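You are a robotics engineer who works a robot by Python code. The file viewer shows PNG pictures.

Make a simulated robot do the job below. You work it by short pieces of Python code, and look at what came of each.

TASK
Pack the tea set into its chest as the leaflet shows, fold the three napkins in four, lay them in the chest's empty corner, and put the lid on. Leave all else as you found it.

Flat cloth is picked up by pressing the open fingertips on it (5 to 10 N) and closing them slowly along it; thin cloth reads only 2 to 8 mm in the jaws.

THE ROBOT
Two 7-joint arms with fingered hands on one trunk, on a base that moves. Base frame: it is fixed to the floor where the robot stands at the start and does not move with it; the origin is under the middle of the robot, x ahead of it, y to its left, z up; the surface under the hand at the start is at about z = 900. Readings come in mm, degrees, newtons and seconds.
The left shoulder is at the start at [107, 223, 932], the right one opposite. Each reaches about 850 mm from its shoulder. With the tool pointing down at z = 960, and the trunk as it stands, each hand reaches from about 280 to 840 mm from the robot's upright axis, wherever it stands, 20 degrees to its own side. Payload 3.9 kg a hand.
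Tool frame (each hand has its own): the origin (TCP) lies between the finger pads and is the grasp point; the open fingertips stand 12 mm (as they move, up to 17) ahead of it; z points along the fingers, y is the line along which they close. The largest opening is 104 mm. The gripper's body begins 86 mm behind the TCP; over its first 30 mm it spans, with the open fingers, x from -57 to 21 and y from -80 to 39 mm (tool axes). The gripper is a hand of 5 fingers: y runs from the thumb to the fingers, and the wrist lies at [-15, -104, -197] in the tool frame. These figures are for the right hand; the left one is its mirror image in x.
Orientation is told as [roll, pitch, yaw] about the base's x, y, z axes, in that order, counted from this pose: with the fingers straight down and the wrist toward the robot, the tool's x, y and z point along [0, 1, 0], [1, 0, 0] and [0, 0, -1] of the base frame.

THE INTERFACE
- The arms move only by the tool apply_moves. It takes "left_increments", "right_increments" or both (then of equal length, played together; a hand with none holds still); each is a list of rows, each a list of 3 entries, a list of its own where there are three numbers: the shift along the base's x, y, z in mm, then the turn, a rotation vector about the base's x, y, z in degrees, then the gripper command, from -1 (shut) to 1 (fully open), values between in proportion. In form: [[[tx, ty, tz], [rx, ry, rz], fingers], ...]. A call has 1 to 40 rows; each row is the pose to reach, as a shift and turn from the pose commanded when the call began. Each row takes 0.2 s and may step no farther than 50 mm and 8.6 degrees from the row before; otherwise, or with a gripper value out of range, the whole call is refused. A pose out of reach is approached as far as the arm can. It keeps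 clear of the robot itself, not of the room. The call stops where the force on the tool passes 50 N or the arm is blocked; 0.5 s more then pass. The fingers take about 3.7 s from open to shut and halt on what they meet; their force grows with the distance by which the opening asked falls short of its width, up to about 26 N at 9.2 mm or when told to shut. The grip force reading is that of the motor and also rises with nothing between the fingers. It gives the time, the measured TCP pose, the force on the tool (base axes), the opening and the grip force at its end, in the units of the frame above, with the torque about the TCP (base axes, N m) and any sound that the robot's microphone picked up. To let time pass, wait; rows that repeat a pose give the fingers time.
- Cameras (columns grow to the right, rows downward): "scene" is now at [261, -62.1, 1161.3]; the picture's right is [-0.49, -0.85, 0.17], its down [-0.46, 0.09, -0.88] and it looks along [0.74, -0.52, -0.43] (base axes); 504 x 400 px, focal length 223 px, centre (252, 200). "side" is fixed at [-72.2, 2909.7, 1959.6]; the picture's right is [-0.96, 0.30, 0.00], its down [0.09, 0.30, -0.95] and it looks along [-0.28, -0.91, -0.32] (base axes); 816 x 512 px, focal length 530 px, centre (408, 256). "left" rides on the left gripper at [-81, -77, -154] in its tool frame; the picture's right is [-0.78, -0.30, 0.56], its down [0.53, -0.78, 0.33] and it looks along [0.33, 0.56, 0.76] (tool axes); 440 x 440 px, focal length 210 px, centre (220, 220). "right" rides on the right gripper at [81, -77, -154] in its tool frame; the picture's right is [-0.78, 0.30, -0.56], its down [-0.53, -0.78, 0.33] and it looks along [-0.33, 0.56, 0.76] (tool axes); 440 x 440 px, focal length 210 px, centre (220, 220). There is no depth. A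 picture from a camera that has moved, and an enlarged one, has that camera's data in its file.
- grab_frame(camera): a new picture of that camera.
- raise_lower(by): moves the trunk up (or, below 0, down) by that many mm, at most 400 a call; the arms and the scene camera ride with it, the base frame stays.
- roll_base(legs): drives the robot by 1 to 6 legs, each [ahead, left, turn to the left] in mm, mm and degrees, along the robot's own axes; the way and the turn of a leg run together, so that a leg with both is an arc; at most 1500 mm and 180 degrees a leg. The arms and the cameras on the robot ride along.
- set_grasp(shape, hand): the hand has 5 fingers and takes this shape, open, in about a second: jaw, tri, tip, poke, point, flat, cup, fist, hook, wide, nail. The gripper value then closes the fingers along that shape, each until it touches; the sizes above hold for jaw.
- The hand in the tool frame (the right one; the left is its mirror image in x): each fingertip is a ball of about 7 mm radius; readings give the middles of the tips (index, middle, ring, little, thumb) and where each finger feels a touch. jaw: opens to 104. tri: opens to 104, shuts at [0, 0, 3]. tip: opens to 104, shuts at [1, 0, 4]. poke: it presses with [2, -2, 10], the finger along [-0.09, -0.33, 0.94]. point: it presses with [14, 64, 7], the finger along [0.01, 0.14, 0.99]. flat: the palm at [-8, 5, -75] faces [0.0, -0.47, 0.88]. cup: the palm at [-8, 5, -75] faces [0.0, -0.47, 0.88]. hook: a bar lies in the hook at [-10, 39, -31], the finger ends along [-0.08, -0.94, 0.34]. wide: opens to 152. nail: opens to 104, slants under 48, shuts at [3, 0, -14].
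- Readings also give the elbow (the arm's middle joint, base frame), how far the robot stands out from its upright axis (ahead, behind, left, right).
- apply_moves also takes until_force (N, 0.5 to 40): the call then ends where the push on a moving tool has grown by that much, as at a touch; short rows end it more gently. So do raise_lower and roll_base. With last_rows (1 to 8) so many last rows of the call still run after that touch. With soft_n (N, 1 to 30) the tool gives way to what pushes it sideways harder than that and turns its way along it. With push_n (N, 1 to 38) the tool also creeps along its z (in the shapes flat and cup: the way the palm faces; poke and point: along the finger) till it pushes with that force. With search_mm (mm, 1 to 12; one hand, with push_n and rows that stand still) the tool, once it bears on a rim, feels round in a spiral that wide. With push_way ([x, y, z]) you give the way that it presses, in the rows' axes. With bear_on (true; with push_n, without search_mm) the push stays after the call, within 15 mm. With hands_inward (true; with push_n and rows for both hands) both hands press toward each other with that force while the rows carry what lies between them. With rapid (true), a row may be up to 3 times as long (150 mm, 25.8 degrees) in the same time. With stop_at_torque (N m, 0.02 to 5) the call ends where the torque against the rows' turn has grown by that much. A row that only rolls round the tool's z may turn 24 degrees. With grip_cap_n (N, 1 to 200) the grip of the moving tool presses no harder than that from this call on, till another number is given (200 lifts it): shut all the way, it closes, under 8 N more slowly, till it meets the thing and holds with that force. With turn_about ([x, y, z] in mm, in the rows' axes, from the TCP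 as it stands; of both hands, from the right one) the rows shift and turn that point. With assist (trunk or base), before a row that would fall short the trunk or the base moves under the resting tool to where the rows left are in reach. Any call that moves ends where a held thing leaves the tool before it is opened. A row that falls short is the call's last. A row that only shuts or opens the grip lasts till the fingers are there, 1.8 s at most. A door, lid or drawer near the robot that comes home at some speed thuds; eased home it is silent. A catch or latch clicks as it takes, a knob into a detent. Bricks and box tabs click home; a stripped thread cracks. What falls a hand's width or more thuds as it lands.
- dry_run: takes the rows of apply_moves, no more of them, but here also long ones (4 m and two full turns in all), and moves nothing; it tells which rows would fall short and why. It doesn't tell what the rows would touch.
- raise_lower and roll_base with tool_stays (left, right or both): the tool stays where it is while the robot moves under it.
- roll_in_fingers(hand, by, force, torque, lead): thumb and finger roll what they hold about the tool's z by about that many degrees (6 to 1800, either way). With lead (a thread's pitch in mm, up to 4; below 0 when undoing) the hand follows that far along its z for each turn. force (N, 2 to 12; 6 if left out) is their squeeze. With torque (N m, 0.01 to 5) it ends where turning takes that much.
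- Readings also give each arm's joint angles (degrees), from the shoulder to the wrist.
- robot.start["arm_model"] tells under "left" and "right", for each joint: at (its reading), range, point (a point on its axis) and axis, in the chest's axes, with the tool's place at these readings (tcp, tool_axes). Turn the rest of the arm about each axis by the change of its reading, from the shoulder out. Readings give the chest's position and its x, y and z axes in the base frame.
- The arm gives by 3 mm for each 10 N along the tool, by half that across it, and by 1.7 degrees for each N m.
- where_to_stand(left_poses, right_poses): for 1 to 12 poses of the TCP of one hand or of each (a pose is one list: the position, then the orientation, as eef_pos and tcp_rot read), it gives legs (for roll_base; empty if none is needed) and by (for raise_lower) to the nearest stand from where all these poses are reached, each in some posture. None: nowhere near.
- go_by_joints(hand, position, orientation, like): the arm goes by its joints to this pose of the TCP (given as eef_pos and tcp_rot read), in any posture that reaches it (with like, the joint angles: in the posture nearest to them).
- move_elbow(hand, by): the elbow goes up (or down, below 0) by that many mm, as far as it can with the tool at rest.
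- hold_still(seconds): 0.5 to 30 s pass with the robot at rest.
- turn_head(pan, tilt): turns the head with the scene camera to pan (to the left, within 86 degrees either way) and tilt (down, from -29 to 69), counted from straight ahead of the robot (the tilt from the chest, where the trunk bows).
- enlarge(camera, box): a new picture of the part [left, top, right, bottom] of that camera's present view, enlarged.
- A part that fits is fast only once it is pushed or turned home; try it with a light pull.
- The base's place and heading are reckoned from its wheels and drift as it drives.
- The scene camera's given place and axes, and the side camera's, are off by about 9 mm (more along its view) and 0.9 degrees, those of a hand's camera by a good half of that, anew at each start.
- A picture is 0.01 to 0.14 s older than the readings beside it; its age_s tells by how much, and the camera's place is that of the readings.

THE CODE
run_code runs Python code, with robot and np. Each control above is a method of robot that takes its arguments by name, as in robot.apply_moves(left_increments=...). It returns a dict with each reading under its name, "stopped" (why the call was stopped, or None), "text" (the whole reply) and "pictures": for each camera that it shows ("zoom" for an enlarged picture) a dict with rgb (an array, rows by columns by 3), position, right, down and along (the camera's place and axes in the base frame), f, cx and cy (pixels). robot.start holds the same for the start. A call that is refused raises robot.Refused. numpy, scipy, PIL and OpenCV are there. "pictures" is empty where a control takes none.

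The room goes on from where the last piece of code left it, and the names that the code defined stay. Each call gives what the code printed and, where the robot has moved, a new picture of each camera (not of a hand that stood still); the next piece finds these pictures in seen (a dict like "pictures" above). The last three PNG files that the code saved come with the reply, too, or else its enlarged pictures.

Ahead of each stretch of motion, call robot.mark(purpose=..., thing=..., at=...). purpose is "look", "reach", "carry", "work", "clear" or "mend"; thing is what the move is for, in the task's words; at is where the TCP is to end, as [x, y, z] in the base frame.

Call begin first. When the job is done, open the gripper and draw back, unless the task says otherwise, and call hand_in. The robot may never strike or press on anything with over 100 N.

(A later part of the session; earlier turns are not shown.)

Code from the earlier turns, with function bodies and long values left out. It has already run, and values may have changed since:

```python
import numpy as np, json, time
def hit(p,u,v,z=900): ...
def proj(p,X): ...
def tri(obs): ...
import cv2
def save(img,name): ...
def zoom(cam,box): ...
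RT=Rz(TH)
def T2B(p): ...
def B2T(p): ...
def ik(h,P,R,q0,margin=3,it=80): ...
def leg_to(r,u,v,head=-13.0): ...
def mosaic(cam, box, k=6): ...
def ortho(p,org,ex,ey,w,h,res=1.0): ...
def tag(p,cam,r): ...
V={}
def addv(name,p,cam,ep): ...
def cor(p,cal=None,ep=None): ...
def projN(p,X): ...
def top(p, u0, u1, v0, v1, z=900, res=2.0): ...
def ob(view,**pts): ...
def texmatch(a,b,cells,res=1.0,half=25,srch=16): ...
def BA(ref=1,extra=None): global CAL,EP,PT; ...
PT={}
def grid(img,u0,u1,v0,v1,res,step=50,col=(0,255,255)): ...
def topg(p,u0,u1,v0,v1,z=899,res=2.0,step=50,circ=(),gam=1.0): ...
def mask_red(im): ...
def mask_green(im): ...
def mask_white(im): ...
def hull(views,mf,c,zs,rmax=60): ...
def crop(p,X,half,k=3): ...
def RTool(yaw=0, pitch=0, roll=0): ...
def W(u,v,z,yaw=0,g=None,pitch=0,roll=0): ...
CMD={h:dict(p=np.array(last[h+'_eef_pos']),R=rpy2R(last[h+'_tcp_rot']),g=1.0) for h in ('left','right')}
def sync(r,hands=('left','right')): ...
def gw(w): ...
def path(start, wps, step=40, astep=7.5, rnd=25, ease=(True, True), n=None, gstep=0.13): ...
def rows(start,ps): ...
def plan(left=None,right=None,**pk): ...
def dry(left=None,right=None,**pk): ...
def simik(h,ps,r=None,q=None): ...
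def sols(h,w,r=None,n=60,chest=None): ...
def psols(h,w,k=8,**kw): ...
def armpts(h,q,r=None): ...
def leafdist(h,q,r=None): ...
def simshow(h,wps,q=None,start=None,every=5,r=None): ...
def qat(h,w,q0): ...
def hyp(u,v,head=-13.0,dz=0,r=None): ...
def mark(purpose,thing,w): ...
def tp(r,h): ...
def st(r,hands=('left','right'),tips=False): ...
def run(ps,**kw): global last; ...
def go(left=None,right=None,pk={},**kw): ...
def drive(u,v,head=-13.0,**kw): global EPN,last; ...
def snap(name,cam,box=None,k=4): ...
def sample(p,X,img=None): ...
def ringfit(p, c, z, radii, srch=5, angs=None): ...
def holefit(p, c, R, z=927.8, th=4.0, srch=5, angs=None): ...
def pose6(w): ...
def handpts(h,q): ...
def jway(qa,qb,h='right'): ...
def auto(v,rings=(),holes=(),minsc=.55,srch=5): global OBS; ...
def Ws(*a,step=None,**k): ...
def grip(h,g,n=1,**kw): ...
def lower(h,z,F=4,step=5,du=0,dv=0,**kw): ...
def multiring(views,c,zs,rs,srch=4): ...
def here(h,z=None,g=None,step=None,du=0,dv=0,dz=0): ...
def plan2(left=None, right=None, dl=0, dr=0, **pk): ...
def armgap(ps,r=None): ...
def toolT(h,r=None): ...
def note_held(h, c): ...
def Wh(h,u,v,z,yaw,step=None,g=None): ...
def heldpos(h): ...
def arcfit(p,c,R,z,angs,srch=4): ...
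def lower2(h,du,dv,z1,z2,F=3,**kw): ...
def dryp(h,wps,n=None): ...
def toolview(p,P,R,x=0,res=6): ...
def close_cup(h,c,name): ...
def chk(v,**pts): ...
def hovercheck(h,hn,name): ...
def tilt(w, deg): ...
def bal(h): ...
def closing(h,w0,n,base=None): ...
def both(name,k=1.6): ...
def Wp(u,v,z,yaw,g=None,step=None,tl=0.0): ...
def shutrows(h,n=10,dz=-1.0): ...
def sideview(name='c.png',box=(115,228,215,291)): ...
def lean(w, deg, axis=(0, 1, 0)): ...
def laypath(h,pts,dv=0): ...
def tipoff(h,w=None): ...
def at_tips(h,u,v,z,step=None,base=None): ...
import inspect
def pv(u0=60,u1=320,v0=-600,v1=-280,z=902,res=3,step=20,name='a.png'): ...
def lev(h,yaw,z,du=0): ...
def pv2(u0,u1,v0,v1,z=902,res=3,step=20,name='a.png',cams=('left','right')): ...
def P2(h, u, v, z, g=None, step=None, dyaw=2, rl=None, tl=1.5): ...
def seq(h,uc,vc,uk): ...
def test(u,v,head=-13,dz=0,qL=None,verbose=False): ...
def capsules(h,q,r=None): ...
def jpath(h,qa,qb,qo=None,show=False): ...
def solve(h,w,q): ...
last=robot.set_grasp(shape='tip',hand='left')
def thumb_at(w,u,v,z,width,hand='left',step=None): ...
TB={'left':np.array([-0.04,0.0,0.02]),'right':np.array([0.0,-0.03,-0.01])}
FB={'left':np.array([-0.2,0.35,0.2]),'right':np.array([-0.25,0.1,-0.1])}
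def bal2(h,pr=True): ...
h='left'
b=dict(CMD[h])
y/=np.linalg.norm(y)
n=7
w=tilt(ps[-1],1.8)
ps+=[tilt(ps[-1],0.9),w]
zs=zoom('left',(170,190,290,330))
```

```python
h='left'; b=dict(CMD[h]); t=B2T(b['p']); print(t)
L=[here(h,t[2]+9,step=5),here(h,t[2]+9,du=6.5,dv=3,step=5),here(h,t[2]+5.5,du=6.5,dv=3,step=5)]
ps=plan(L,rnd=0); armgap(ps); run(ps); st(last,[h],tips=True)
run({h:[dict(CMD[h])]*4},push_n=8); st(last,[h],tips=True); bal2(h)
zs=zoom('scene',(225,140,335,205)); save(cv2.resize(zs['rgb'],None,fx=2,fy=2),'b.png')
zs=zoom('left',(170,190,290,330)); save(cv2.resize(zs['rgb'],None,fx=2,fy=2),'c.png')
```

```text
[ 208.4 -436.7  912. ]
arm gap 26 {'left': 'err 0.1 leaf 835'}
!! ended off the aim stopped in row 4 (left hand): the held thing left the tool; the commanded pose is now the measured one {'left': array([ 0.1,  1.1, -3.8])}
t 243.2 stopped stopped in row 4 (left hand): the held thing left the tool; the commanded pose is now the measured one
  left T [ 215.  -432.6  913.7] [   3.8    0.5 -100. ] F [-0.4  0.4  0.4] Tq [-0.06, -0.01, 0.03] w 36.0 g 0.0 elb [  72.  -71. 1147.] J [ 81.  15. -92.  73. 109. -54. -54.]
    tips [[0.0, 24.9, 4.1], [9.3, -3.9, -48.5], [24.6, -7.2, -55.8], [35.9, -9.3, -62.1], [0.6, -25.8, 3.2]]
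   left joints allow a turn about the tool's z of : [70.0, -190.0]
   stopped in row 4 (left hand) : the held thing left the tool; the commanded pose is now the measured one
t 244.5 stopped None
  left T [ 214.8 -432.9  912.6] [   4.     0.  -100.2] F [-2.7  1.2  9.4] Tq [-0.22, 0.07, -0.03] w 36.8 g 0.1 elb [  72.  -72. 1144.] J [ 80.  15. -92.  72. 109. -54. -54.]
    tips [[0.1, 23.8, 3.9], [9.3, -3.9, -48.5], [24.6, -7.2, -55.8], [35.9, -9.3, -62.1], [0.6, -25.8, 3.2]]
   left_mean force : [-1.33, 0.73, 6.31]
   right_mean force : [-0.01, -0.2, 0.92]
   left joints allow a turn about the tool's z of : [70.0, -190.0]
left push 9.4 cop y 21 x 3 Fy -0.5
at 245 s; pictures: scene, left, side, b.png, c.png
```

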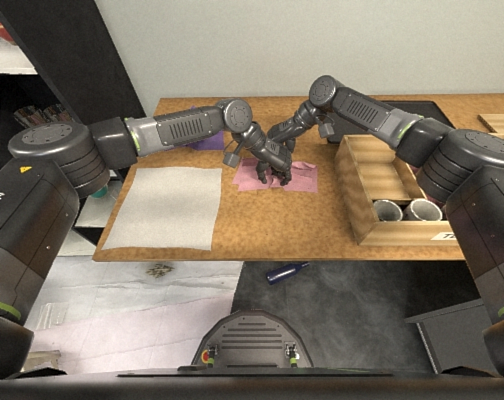

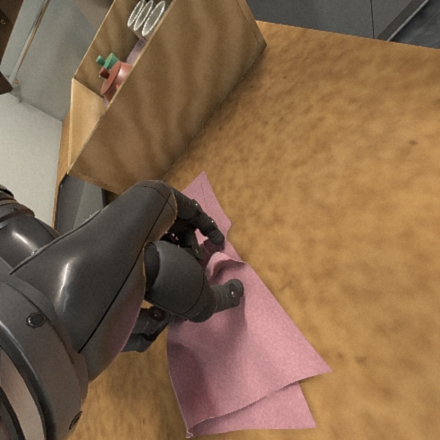

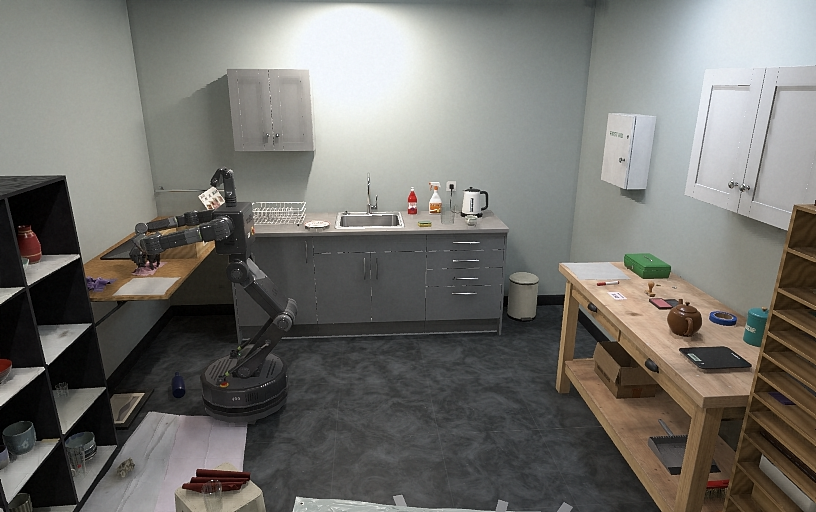

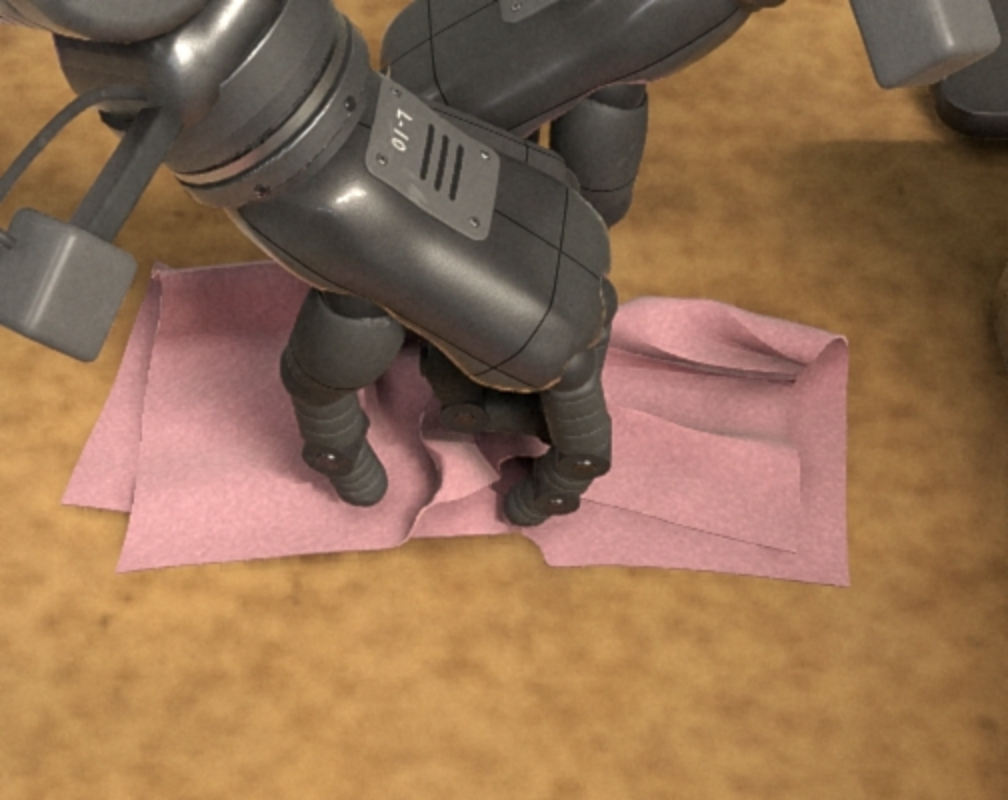

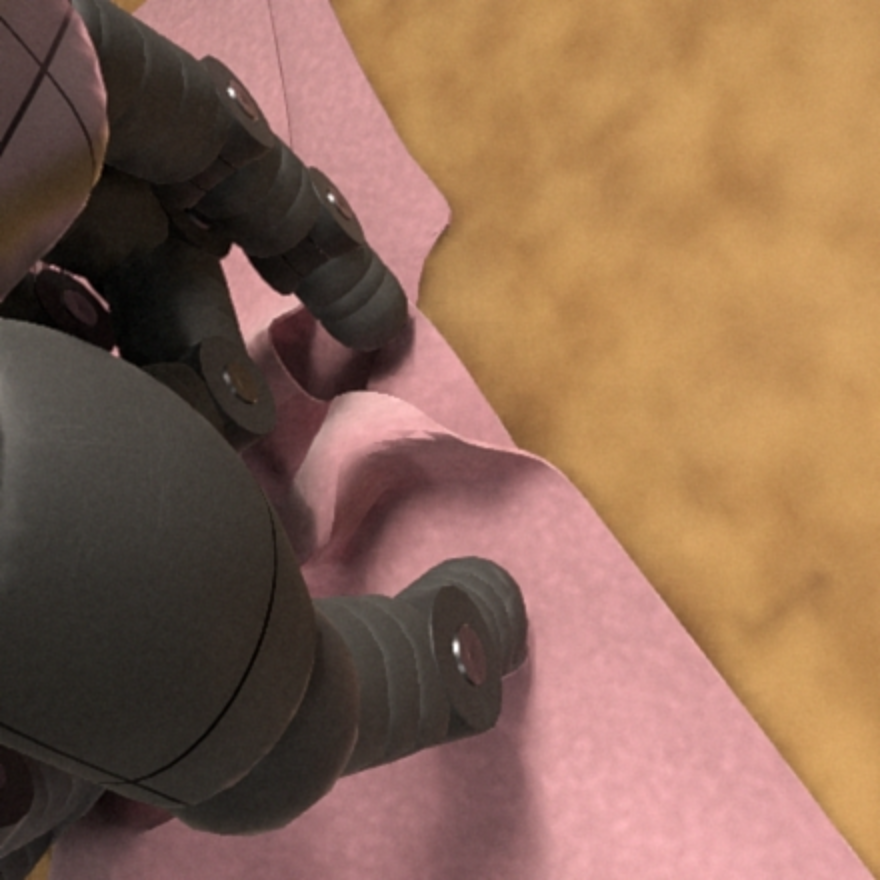

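```python
h='left'; w=tilt(dict(CMD[h]),-1.1)
run({h:[w]*3},push_n=8); st(last,[h]); cy=bal2(h)
if 4<cy<18:
    b=dict(CMD[h]); y=b['R'][:,1].copy(); y[2]=0; y/=np.linalg.norm(y); n=13
    mark('work','pink napkin',dict(b,p=b['p']-y*12))
    ps=[dict(tilt(b,0.8*(i+1)/n),p=b['p']-y*12*(i+1)/n+[0,0,-1.0*(i+1)/n],g=-1.0) for i in range(n)]
    run({h:ps},push_n=8,grip_cap_n=7); st(last,[h],tips=True); bal2(h)
zs=zoom('scene',(225,140,335,205)); save(cv2.resize(zs['rgb'],None,fx=2,fy=2),'b.png')
zs=zoom('left',(170,190,290,330)); save(cv2.resize(zs['rgb'],None,fx=2,fy=2),'c.png')
```

```text
t 245.3 stopped None
  left T [ 214.9 -432.1  912.4] [   3.8   -0.8 -100.2] F [-0.7  2.   7.8] Tq [-0.05, 0.04, -0.02] w 37.1 g 0.1 elb [  72.  -70. 1142.] J [ 80.  15. -91.  72. 110. -54. -55.]
   left_mean force : [-1.33, 1.78, 7.64]
   right_mean force : [-0.01, -0.23, 1.25]
   left joints allow a turn about the tool's z of : [70.0, -30.0]
left push 7.7 cop y 6 x -4 Fy -1.5
t 248.5 stopped None
  left T [ 217.6 -422.8  912.3] [   4.2   -0.2 -100.1] F [ 0.4 -1.8  5.7] Tq [-0.15, 0.04, 0.03] w 9.9 g 7.1 elb [  70.  -62. 1143.] J [ 80.  17. -91.  73. 109. -54. -55.]
    tips [[-0.8, 17.7, 2.6], [7.8, -3.1, -51.3], [23.6, -8.3, -58.3], [35.5, -8.5, -65.6], [-1.5, 2.3, 1.3]]
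   left joints allow a turn about the tool's z of : [70.0, -200.0]
left push 5.4 cop y 18 x -2 Fy 1.9
at 248 s; pictures: scene, left, side, b.png, c.png
```

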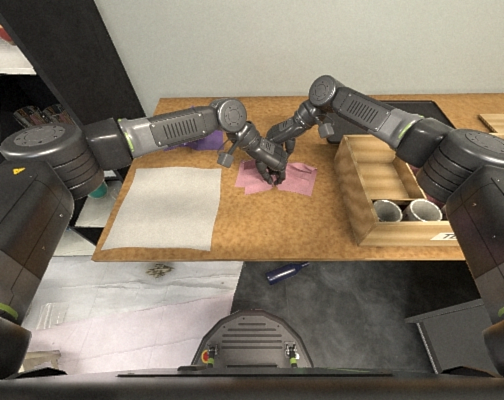

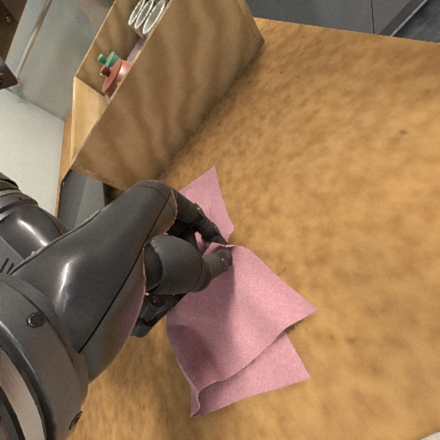

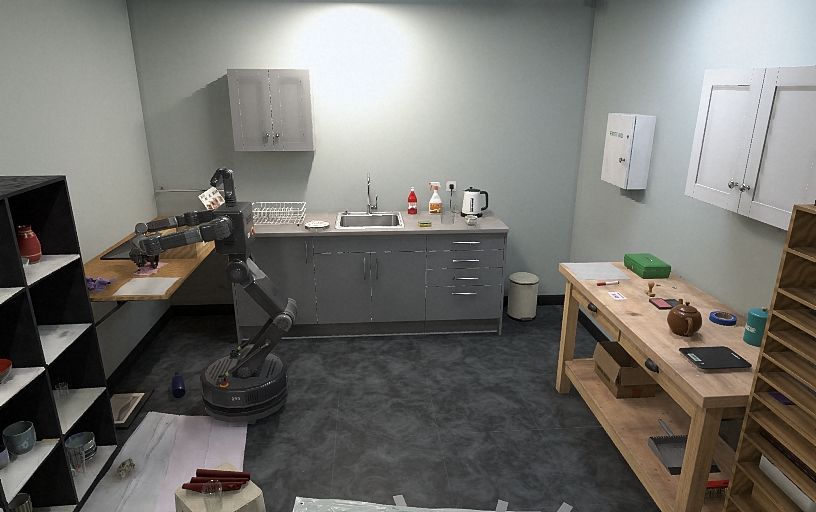

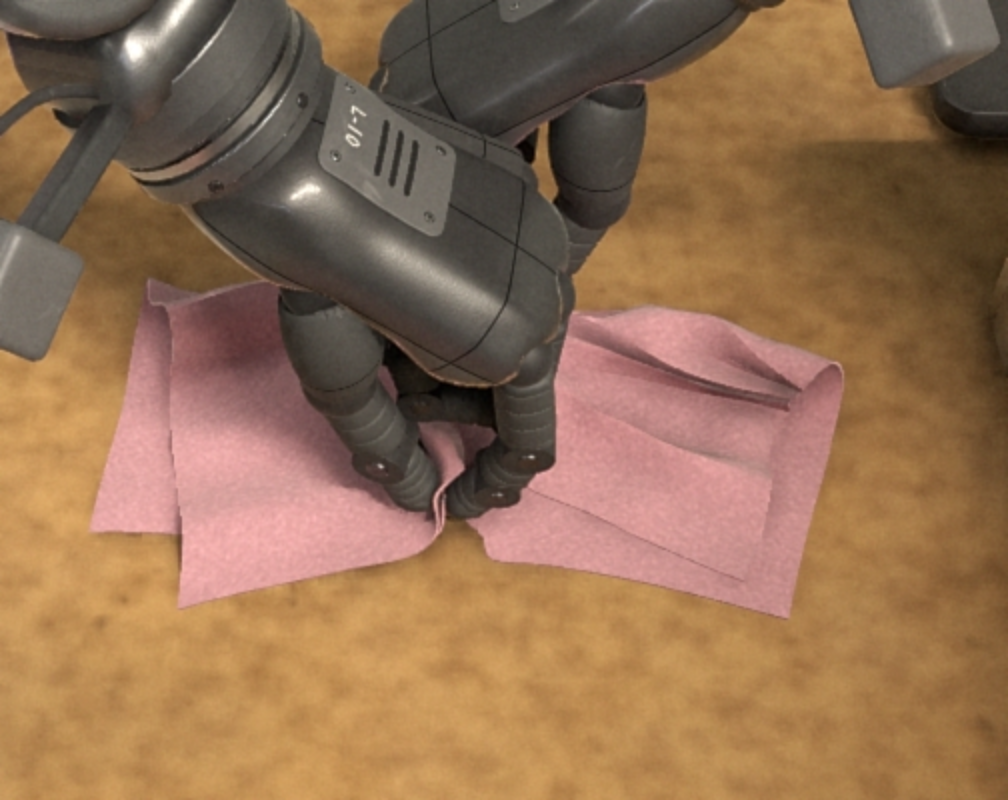

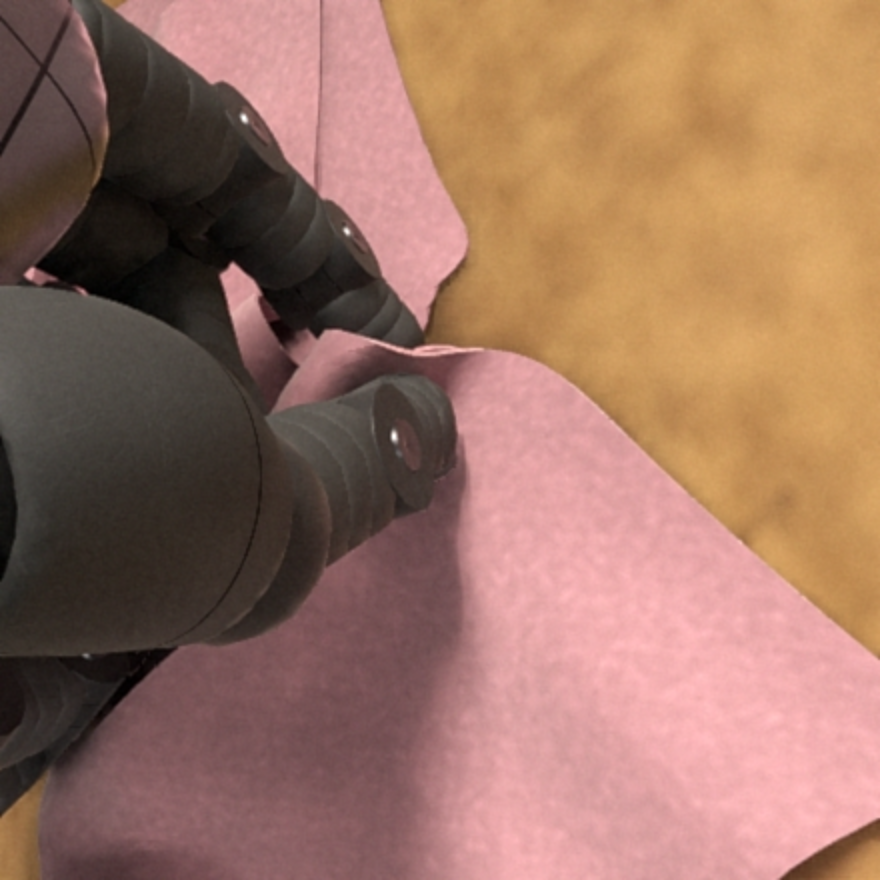

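```python
mark('work','pink napkin',W(208,-440,975))
L=[here('left',dz=12,step=7),P2('left',210,-436,985,step=20,dyaw=-2,rl=-4,tl=0)]
R=[here('right',dz=8,step=7),P2('right',294,-452,981,step=20,dyaw=0,rl=2,tl=0)]
ps=plan(L,R); armgap(ps); run(ps,grip_cap_n=14); st(last,tips=True)
zs=zoom('scene',(215,120,345,215)); save(cv2.resize(zs['rgb'],None,fx=2,fy=2),'b.png')
zs=zoom('side',(115,235,195,289)); save(zs['rgb'],'c.png')
```

```text
arm gap 25 {'left': 'err 0.5 leaf 831', 'right': 'err 0.3 leaf 562'}
!! ended off the aim None {'left': array([-0.3,  2.4, -4.2]), 'right': array([-0.6,  0.6,  0.7])}
t 250.1 stopped None
  left T [ 209.7 -433.6  980.8] [  3.7   0.3 -91.7] F [-0.2  0.3  0.1] Tq [-0.04, -0.01, 0.01] w 9.7 g 14.1 elb [  73.  -52. 1189.] J [ 88.  18. -92.  81. 106. -53. -37.]
    tips [[-0.8, 16.3, 2.4], [7.8, -2.5, -59.8], [24.7, -3.2, -66.1], [37.1, -4.9, -71.4], [-1.5, 2.3, 1.3]]
  right T [ 293.4 -451.4  981.7] [ 2.1  0.4 89.9] F [-0.2  0.1 -0.4] Tq [0.01, -0.03, -0.01] w 8.3 g 13.4 elb [  68. -689. 1170.] J [ 84.  23. -81.  57. 113. -74. -59.]
    tips [[8.2, 14.0, 2.6], [-8.5, 7.9, 3.0], [-25.5, -3.4, -65.3], [-37.0, -5.7, -70.2], [1.5, -2.6, 1.4]]
   left joints allow a turn about the tool's z of : [90.0, -190.0]
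   right joints allow a turn about the tool's z of : [110.0, -40.0]
at 250 s; pictures: scene, right, left, side, b.png, c.png
```

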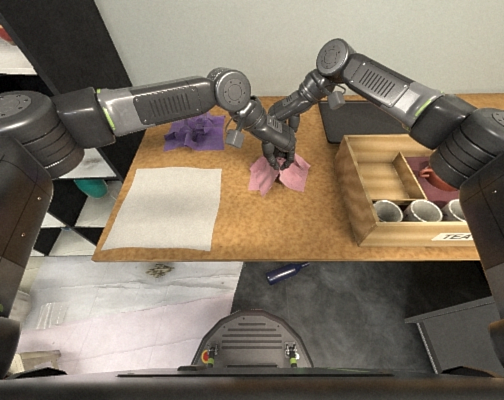

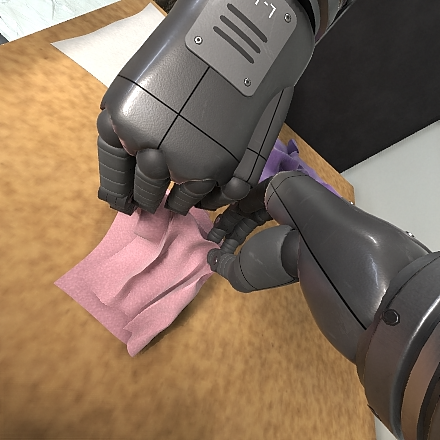

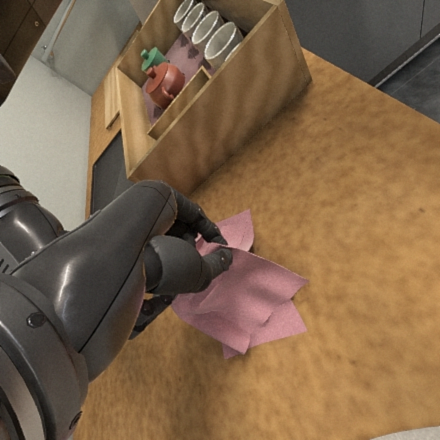

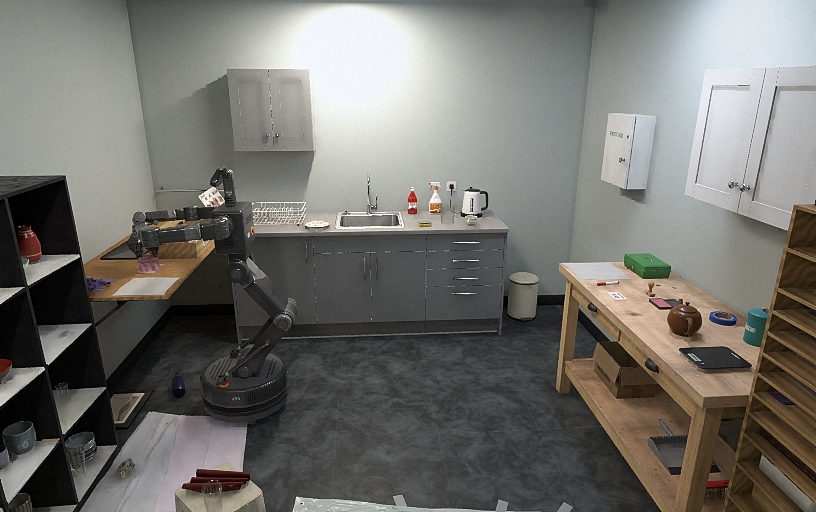

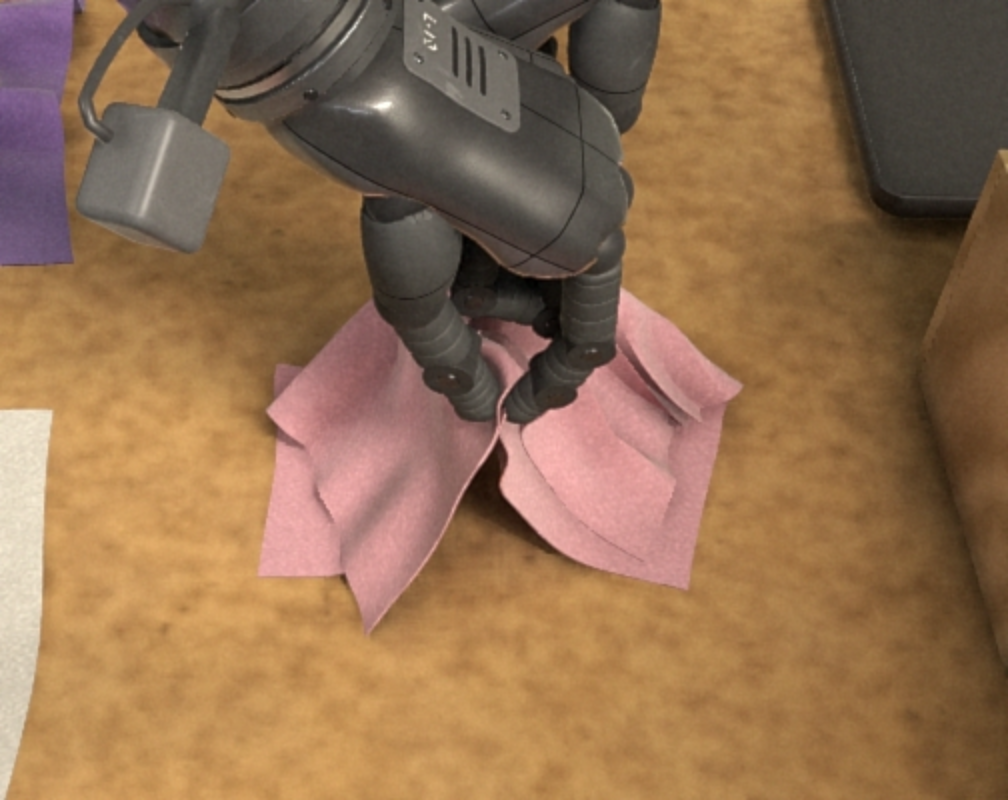

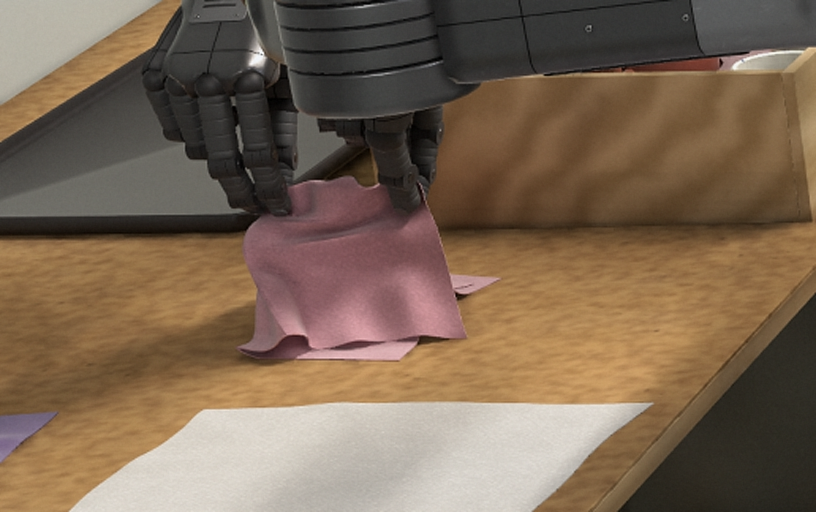

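```python
def seqs():
    Ls=[P2('left',200,-500,1150),P2('left',170,-640,1150),P2('left',170,-640,1040),P2('left',170,-765,945),P2('left',170,-700,1100),W(150,-200,1020,-8),W(150,-40,912,-8),W(130,-200,1060,-8),lean(W(290,-345,922,-8),25),W(385,-100,912,-8),W(300,-300,1180,-8),P2('left',206,-450,912)]
    Rs=[P2('right',285,-510,1150),P2('right',256,-650,1150),P2('right',256,-650,1040),P2('right',256,-775,945),P2('right',256,-720,1100),W(150,-420,1020,8),W(150,-252,912,8),W(130,-412,1060,8),lean(W(290,-555,922,8),25),W(390,-262,912,20),W(300,-530,1180,8),P2('right',296,-450,912)]
    return Ls,Rs
for u,v in ((-200,-420),(-185,-420),(-185,-450),(-170,-400)):
    r=hyp(u,v); Ls,Rs=seqs(); print(u,v)
    for h,S in (('left',Ls),('right',Rs)):
        s=dict(CMD[h]); s['p']=s['p']+T2B([u,v,0])-np.r_[last['robot x, y, heading'][:2],0]; q=None; line=[]
        for w in S:
            ps_=path(s,[dict(w,g=0)],rnd=0,step=30); o=simik(h,ps_,r,q=q); q=o[-1][0]; s=dict(w,g=0); line.append('%.0f[%d,%d,%d]'%(max(x[1] for x in o),q[1],q[3],q[4]))
        print('  ',h,' '.join(line))
```

```text
-200 -420
   left 0[20,93,111] 0[-2,78,108] 0[-1,83,99] 35[-20,58,87] 21[-13,68,95] 0[73,140,58] 0[94,123,56] 8[74,141,71] 0[26,83,86] 0[52,78,75] 0[39,99,82] 0[27,99,92]
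   right 0[28,71,118] 0[46,78,121] 0[50,84,117] 0[58,71,118] 0[54,76,120] 0[19,125,56] 0[-11,93,44] 0[16,126,62] 0[31,84,76] 0[-17,34,58] 0[32,97,74] 0[20,68,102]
-185 -420
   left 0[21,96,110] 0[-1,81,107] 0[-1,87,97] 31[-20,62,68] 17[-12,71,93] 8[73,141,61] 5[98,125,56] 18[67,141,76] 2[20,87,102] 0[46,82,84] 0[34,103,97] 0[23,102,101]
   right 0[30,76,118] 0[49,83,121] 0[52,88,117] 0[60,76,118] 0[56,81,121] 0[18,127,56] 0[-11,95,44] 0[15,128,62] 0[33,88,75] 0[-14,42,55] 0[33,100,73] 0[22,73,100]
-185 -450
   left 0[25,99,111] 0[3,87,107] 0[3,92,97] 0[-20,63,92] 0[-6,78,101] 4[79,141,62] 0[103,121,63] 13[78,141,75] 0[24,88,101] 0[50,79,90] 0[39,103,96] 0[29,104,102]
   right 0[26,75,117] 0[46,84,121] 0[49,90,116] 0[59,80,117] 0[54,83,120] 0[12,123,56] 0[-17,88,46] 0[9,124,63] 0[29,87,75] 5[-20,35,54] 0[28,98,71] 0[18,71,97]
-170 -400
   left 0[18,97,109] 0[-4,80,106] 0[-5,86,97] 58[-20,61,69] 40[-16,69,90] 20[59,141,64] 18[103,130,52] 29[60,141,80] 13[17,89,101] 0[45,88,75] 0[31,105,98] 0[19,104,99]
   right 0[34,81,118] 0[53,85,122] 0[56,91,118] 0[64,77,119] 0[60,83,121] 0[21,132,56] 0[-8,101,43] 0[18,133,63] 0[38,93,74] 0[-7,54,51] 0[37,105,74] 0[27,79,99]
at 250 s; pictures: none, as the robot has not moved
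```

```python
mark('carry','pink napkin',W(165,-447,1155))
L=[P2('left',203,-437,1050,step=30,dyaw=0,rl=-4,tl=0),P2('left',163,-447,1155,step=35,dyaw=0,rl=-4,tl=0)]
R=[P2('right',290,-452,1050,step=30,dyaw=0,rl=2,tl=0),P2('right',251,-462,1155,step=35,dyaw=0,rl=2,tl=0)]
ps=plan(L,R); armgap(ps); run(ps); st(last)
zs=zoom('scene',(190,60,370,230)); save(cv2.resize(zs['rgb'],None,fx=2,fy=2),'b.png')
zs=zoom('side',(115,205,205,275)); save(zs['rgb'],'c.png')
```

```text
arm gap 37 {'left': 'err 0.3 leaf 812', 'right': 'err 0.3 leaf 549'}
t 252.8 stopped None
  left T [ 161.  -447.8 1155.6] [  3.9  -0.1 -90.1] F [0.1 0.3 0.1] Tq [-0.04, 0.01, 0.0] w 9.7 g 13.8 elb [  63.  -49. 1285.] J [105.  19. -84.  88. 114. -64. -22.]
  right T [ 250.7 -461.1 1154.6] [ 2.  -0.1 90.3] F [-0.4 -0.1 -0.4] Tq [0.03, -0.05, -0.02] w 8.3 g 13.8 elb [  55. -716. 1256.] J [100.  27. -78.  66. 120. -85. -46.]
   left joints allow a turn about the tool's z of : [80.0, -170.0]
   right joints allow a turn about the tool's z of : [100.0, -50.0]
at 253 s; pictures: scene, right, left, side, b.png, c.png
```

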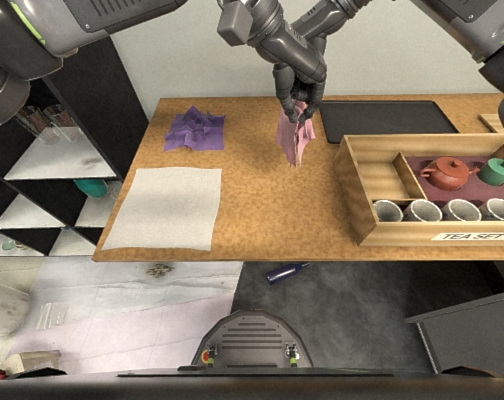

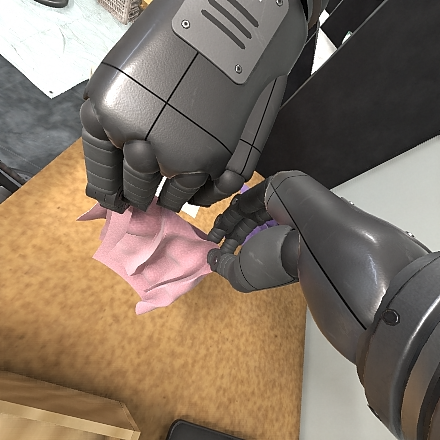

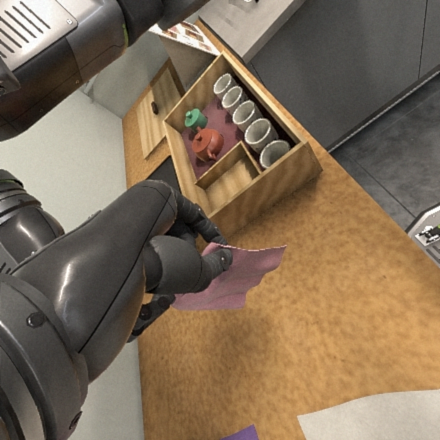

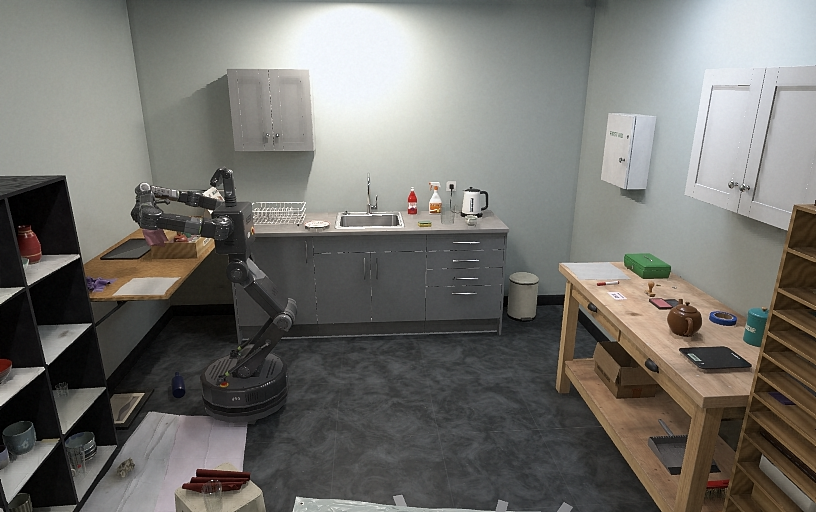

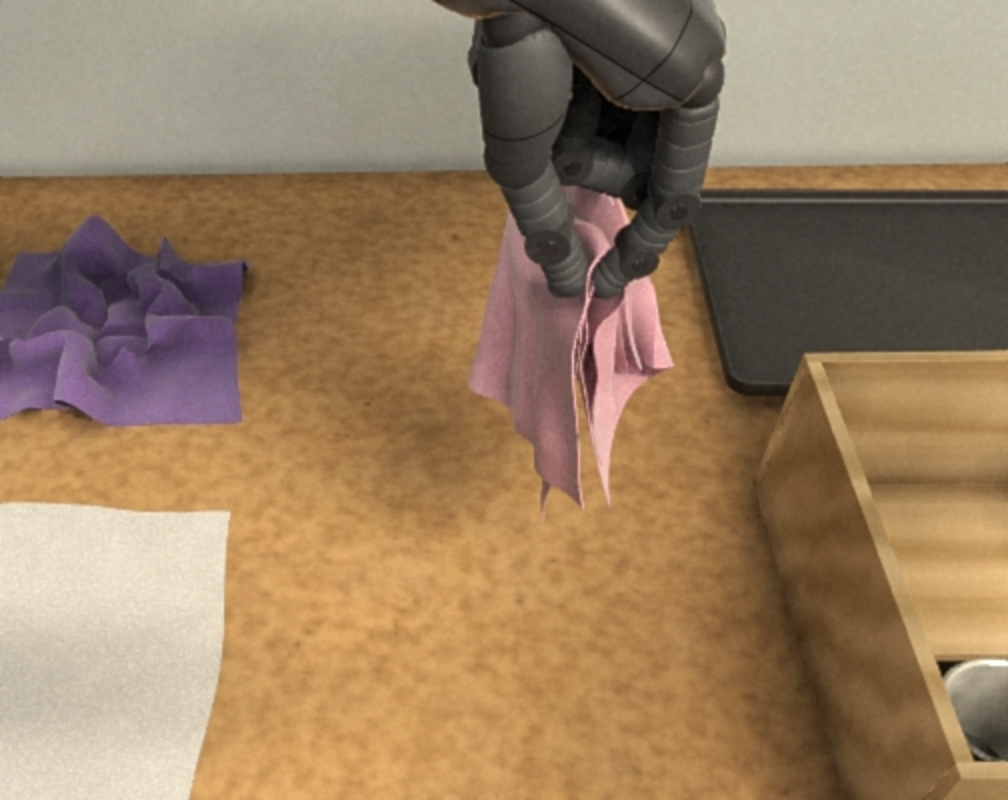

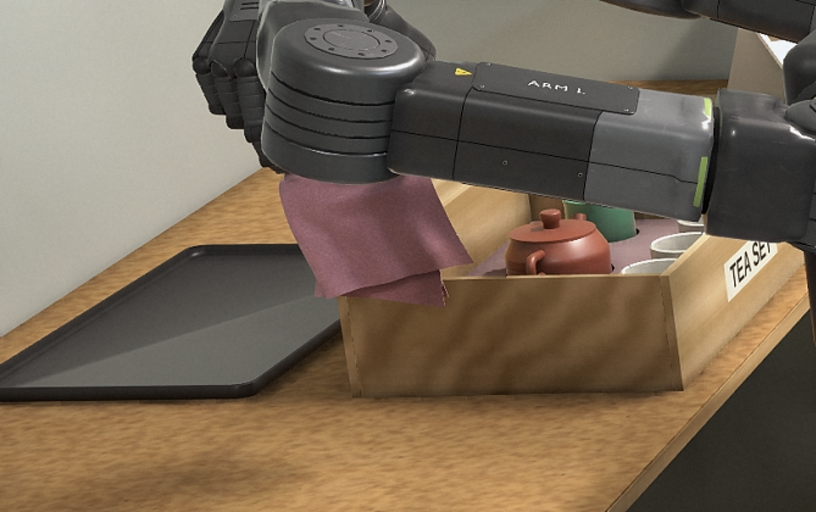

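```python
snap('hs','scene',[265,90,325,175],6); snap('hr','right',[60,190,240,330],5); snap('hl','left',[160,220,300,330],5)
zs=zoom('side',(138,226,172,250)); save(zs['rgb'],'c.png')
save(cv2.resize(zoom('right',[60,180,230,330])['rgb'],None,fx=2,fy=2),'a.png'); save(cv2.resize(zoom('scene',[250,100,340,175])['rgb'],None,fx=2,fy=2),'b.png')
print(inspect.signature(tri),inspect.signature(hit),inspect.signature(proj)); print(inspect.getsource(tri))
```

```text
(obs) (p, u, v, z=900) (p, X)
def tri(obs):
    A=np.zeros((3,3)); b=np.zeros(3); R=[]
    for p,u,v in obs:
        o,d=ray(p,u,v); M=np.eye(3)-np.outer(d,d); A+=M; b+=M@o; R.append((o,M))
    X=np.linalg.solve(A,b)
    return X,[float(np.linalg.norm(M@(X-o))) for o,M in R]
at 254 s; pictures: c.png, a.png, b.png
```

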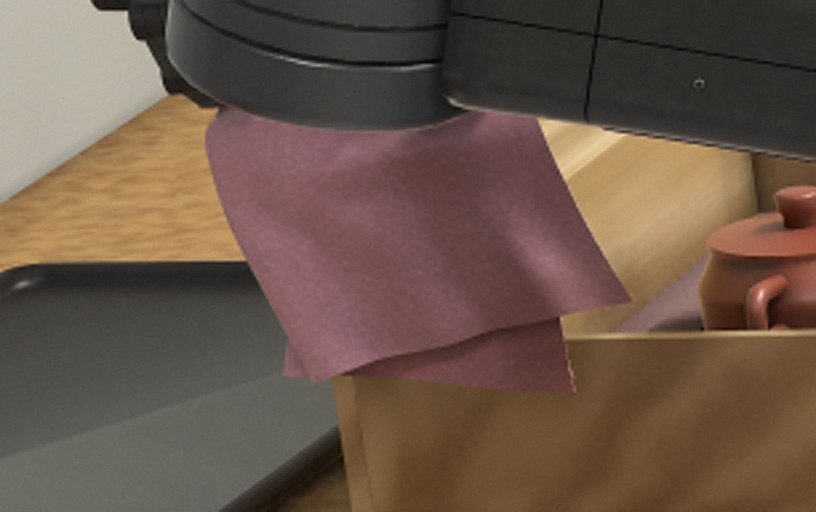

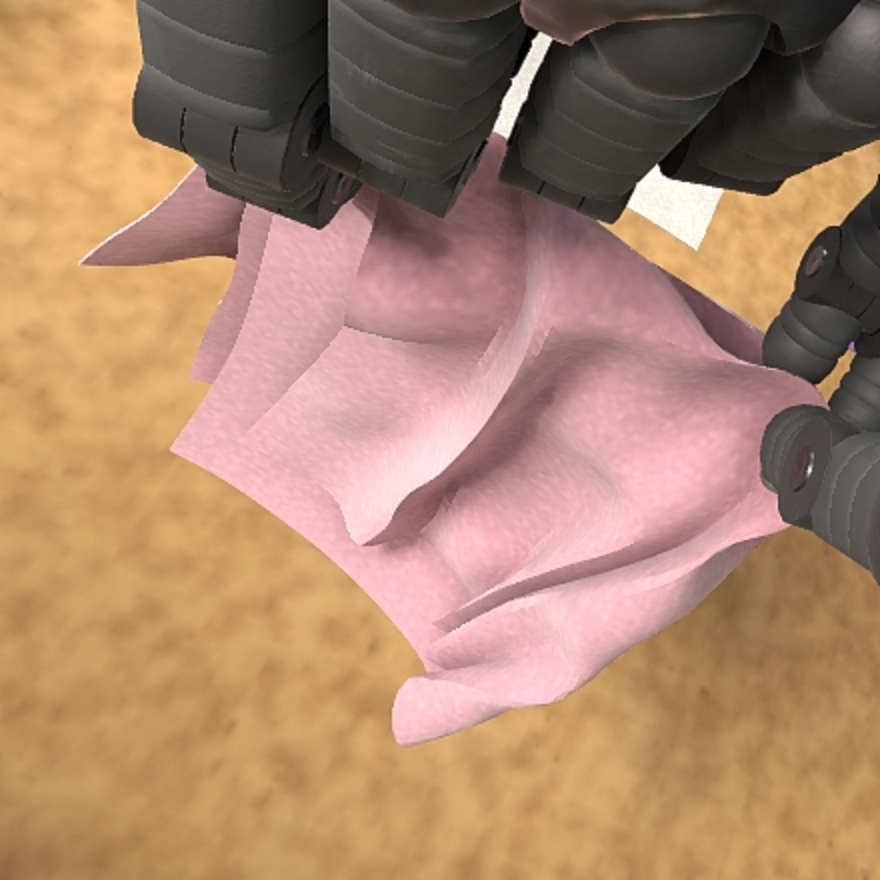

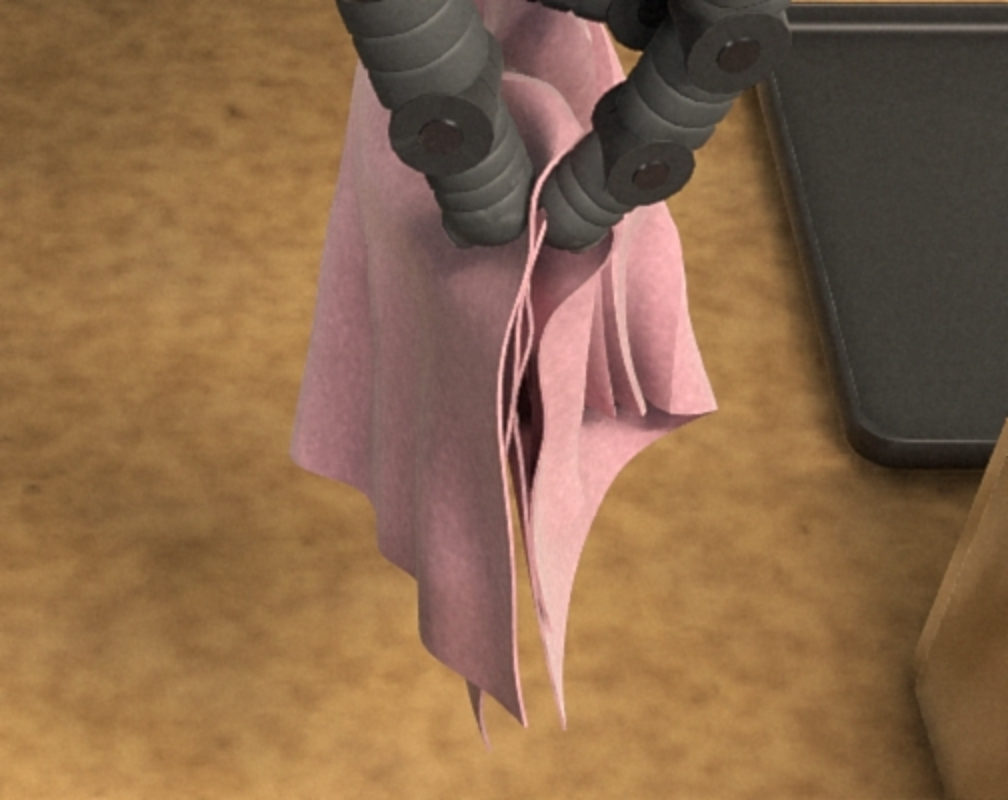

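```python
def layin(un,uf,zend=957,dvn=10,dvf=-3,vend=-765):
    pts=[(-578,1085,0,0,30),(-655,1048,-3,4,25),(-705,1002,-7,8,18),(vend+27,zend+11,-10,10,14),(vend,zend,-10,10,10)]
    L=[lean(P2('left',un,v+dvn,z,dyaw=0,rl=-4+rl,tl=0,step=s),a,axis=(1,0,0)) for v,z,rl,a,s in pts]
    R=[lean(P2('right',uf,v+dvf,z,dyaw=0,rl=1+rl,tl=0,step=s),a,axis=(1,0,0)) for v,z,rl,a,s in pts]
    return L,R
L,R=layin(163,258)
print('z axis of left at end (table):',np.round(RT.T@L[-1]['R'][:,2],2))
for u,v in ((-245,-505),(-240,-525),(-230,-505)):
    r=hyp(u,v); d=T2B([u,v,0])-np.r_[last['robot x, y, heading'][:2],0]; print(u,v)
    for h,S in (('left',L),('right',R)):
        s=dict(CMD[h]); s['p']=s['p']+d; o=simik(h,path(s,S),r); Q=np.array([x[0] for x in o]); print('  ',h,round(max(x[1] for x in o),1),np.round(Q.min(0)),np.round(Q.max(0)))
snap('ch','scene',[330,125,504,250],4); snap('cl','left',[110,40,320,240],4)
save(np.hstack([topg(V['ch'],60,330,-960,-600,975,2.5,25),topg(V['cl'],60,330,-960,-600,975,2.5,25)]),'a.png')
```

```text
z axis of left at end (table): [ 0.2  0.2 -1. ]
-245 -505
   left 0.4 [  94.  -14. -103.   68.   89.  -63.  -21.] [104.  23. -85.  95. 112. -50.  -9.]
   right 0.5 [ 72.  28. -80.  68. 116. -83. -81.] [ 99.  54. -74.  80. 123. -66. -46.]
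-240 -525
   left 0.5 [  95.  -11. -103.   74.   87.  -63.  -21.] [104.  26. -85.  98. 112. -49.  -6.]
   right 0.5 [ 72.  27. -81.  68. 115. -83. -78.] [ 99.  54. -75.  83. 122. -63. -44.]
-230 -505
   left 0.4 [  95.  -14. -103.   72.   87.  -63.  -20.] [105.  23. -85.  99. 112. -49.  -5.]
   right 0.5 [ 72.  29. -80.  69. 116. -83. -80.] [ 99.  57. -75.  84. 123. -64. -44.]
at 254 s; pictures: a.png
```

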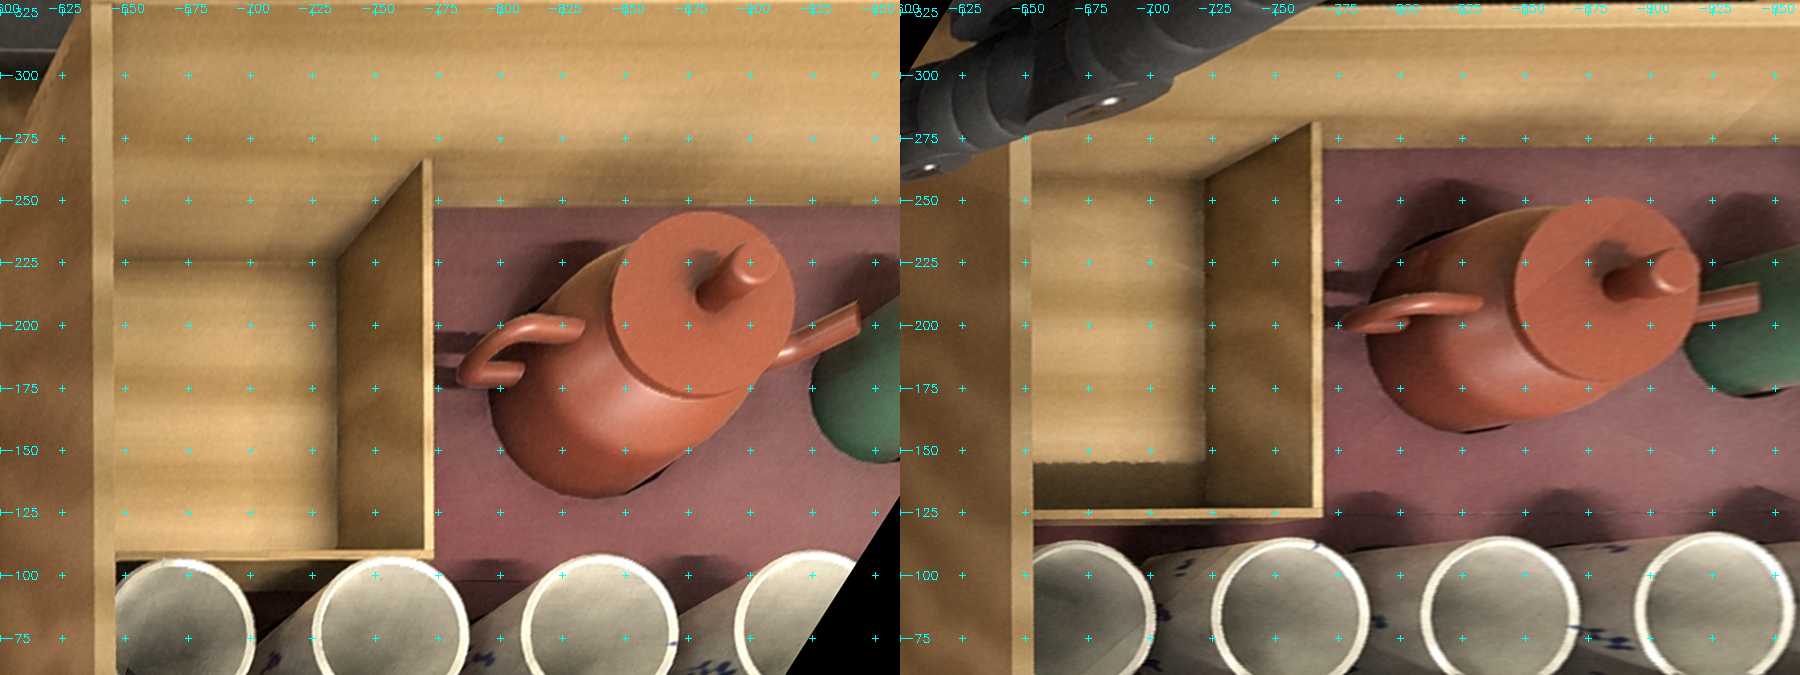

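```python
mark('carry','pink napkin',W(163,-755,957))
drive(-240,-520); st(last)
snap('ch','scene',[230,110,450,260],4)
save(topg(V['ch'],60,330,-900,-580,948.6,2.5,25),'a.png')
print(list(PT.keys()) if isinstance(PT,dict) else PT)
```

```text
base [-248.9 -518.6    0. ] -12.8 None
t 256.6 stopped None
  left T [ 176.8 -606.2 1153.1] [  3.7  -0.1 -90.3] F [ 0.1  0.5 -0.2] Tq [-0.09, 0.02, 0.01] w 9.7 g 14.2 elb [  78. -220. 1295.] J [107.  17. -84.  89. 112. -64. -18.]
  right T [ 267.5 -619.9 1152.4] [ 2.2 -0.1 90.1] F [-0.3 -0.1 -0.1] Tq [0.02, -0.02, 0.0] w 8.3 g 13.9 elb [  57. -895. 1254.] J [100.  32. -78.  71. 120. -84. -46.]
['DV', 'FL', 'FLi', 'FR', 'FRi', 'LFL', 'LNL', 'NL', 'NLb', 'NLi', 'NR', 'NRb', 'NRi', 'c1', 'c2', 'c3', 'c4', 'c5', 'cad', 'gk', 'h1', 'h2', 'h3', 'h4', 'h5', 'hc', 'hp', 'pot', 'rk', 'sp']
at 257 s; pictures: scene, right, left, side, a.png
```

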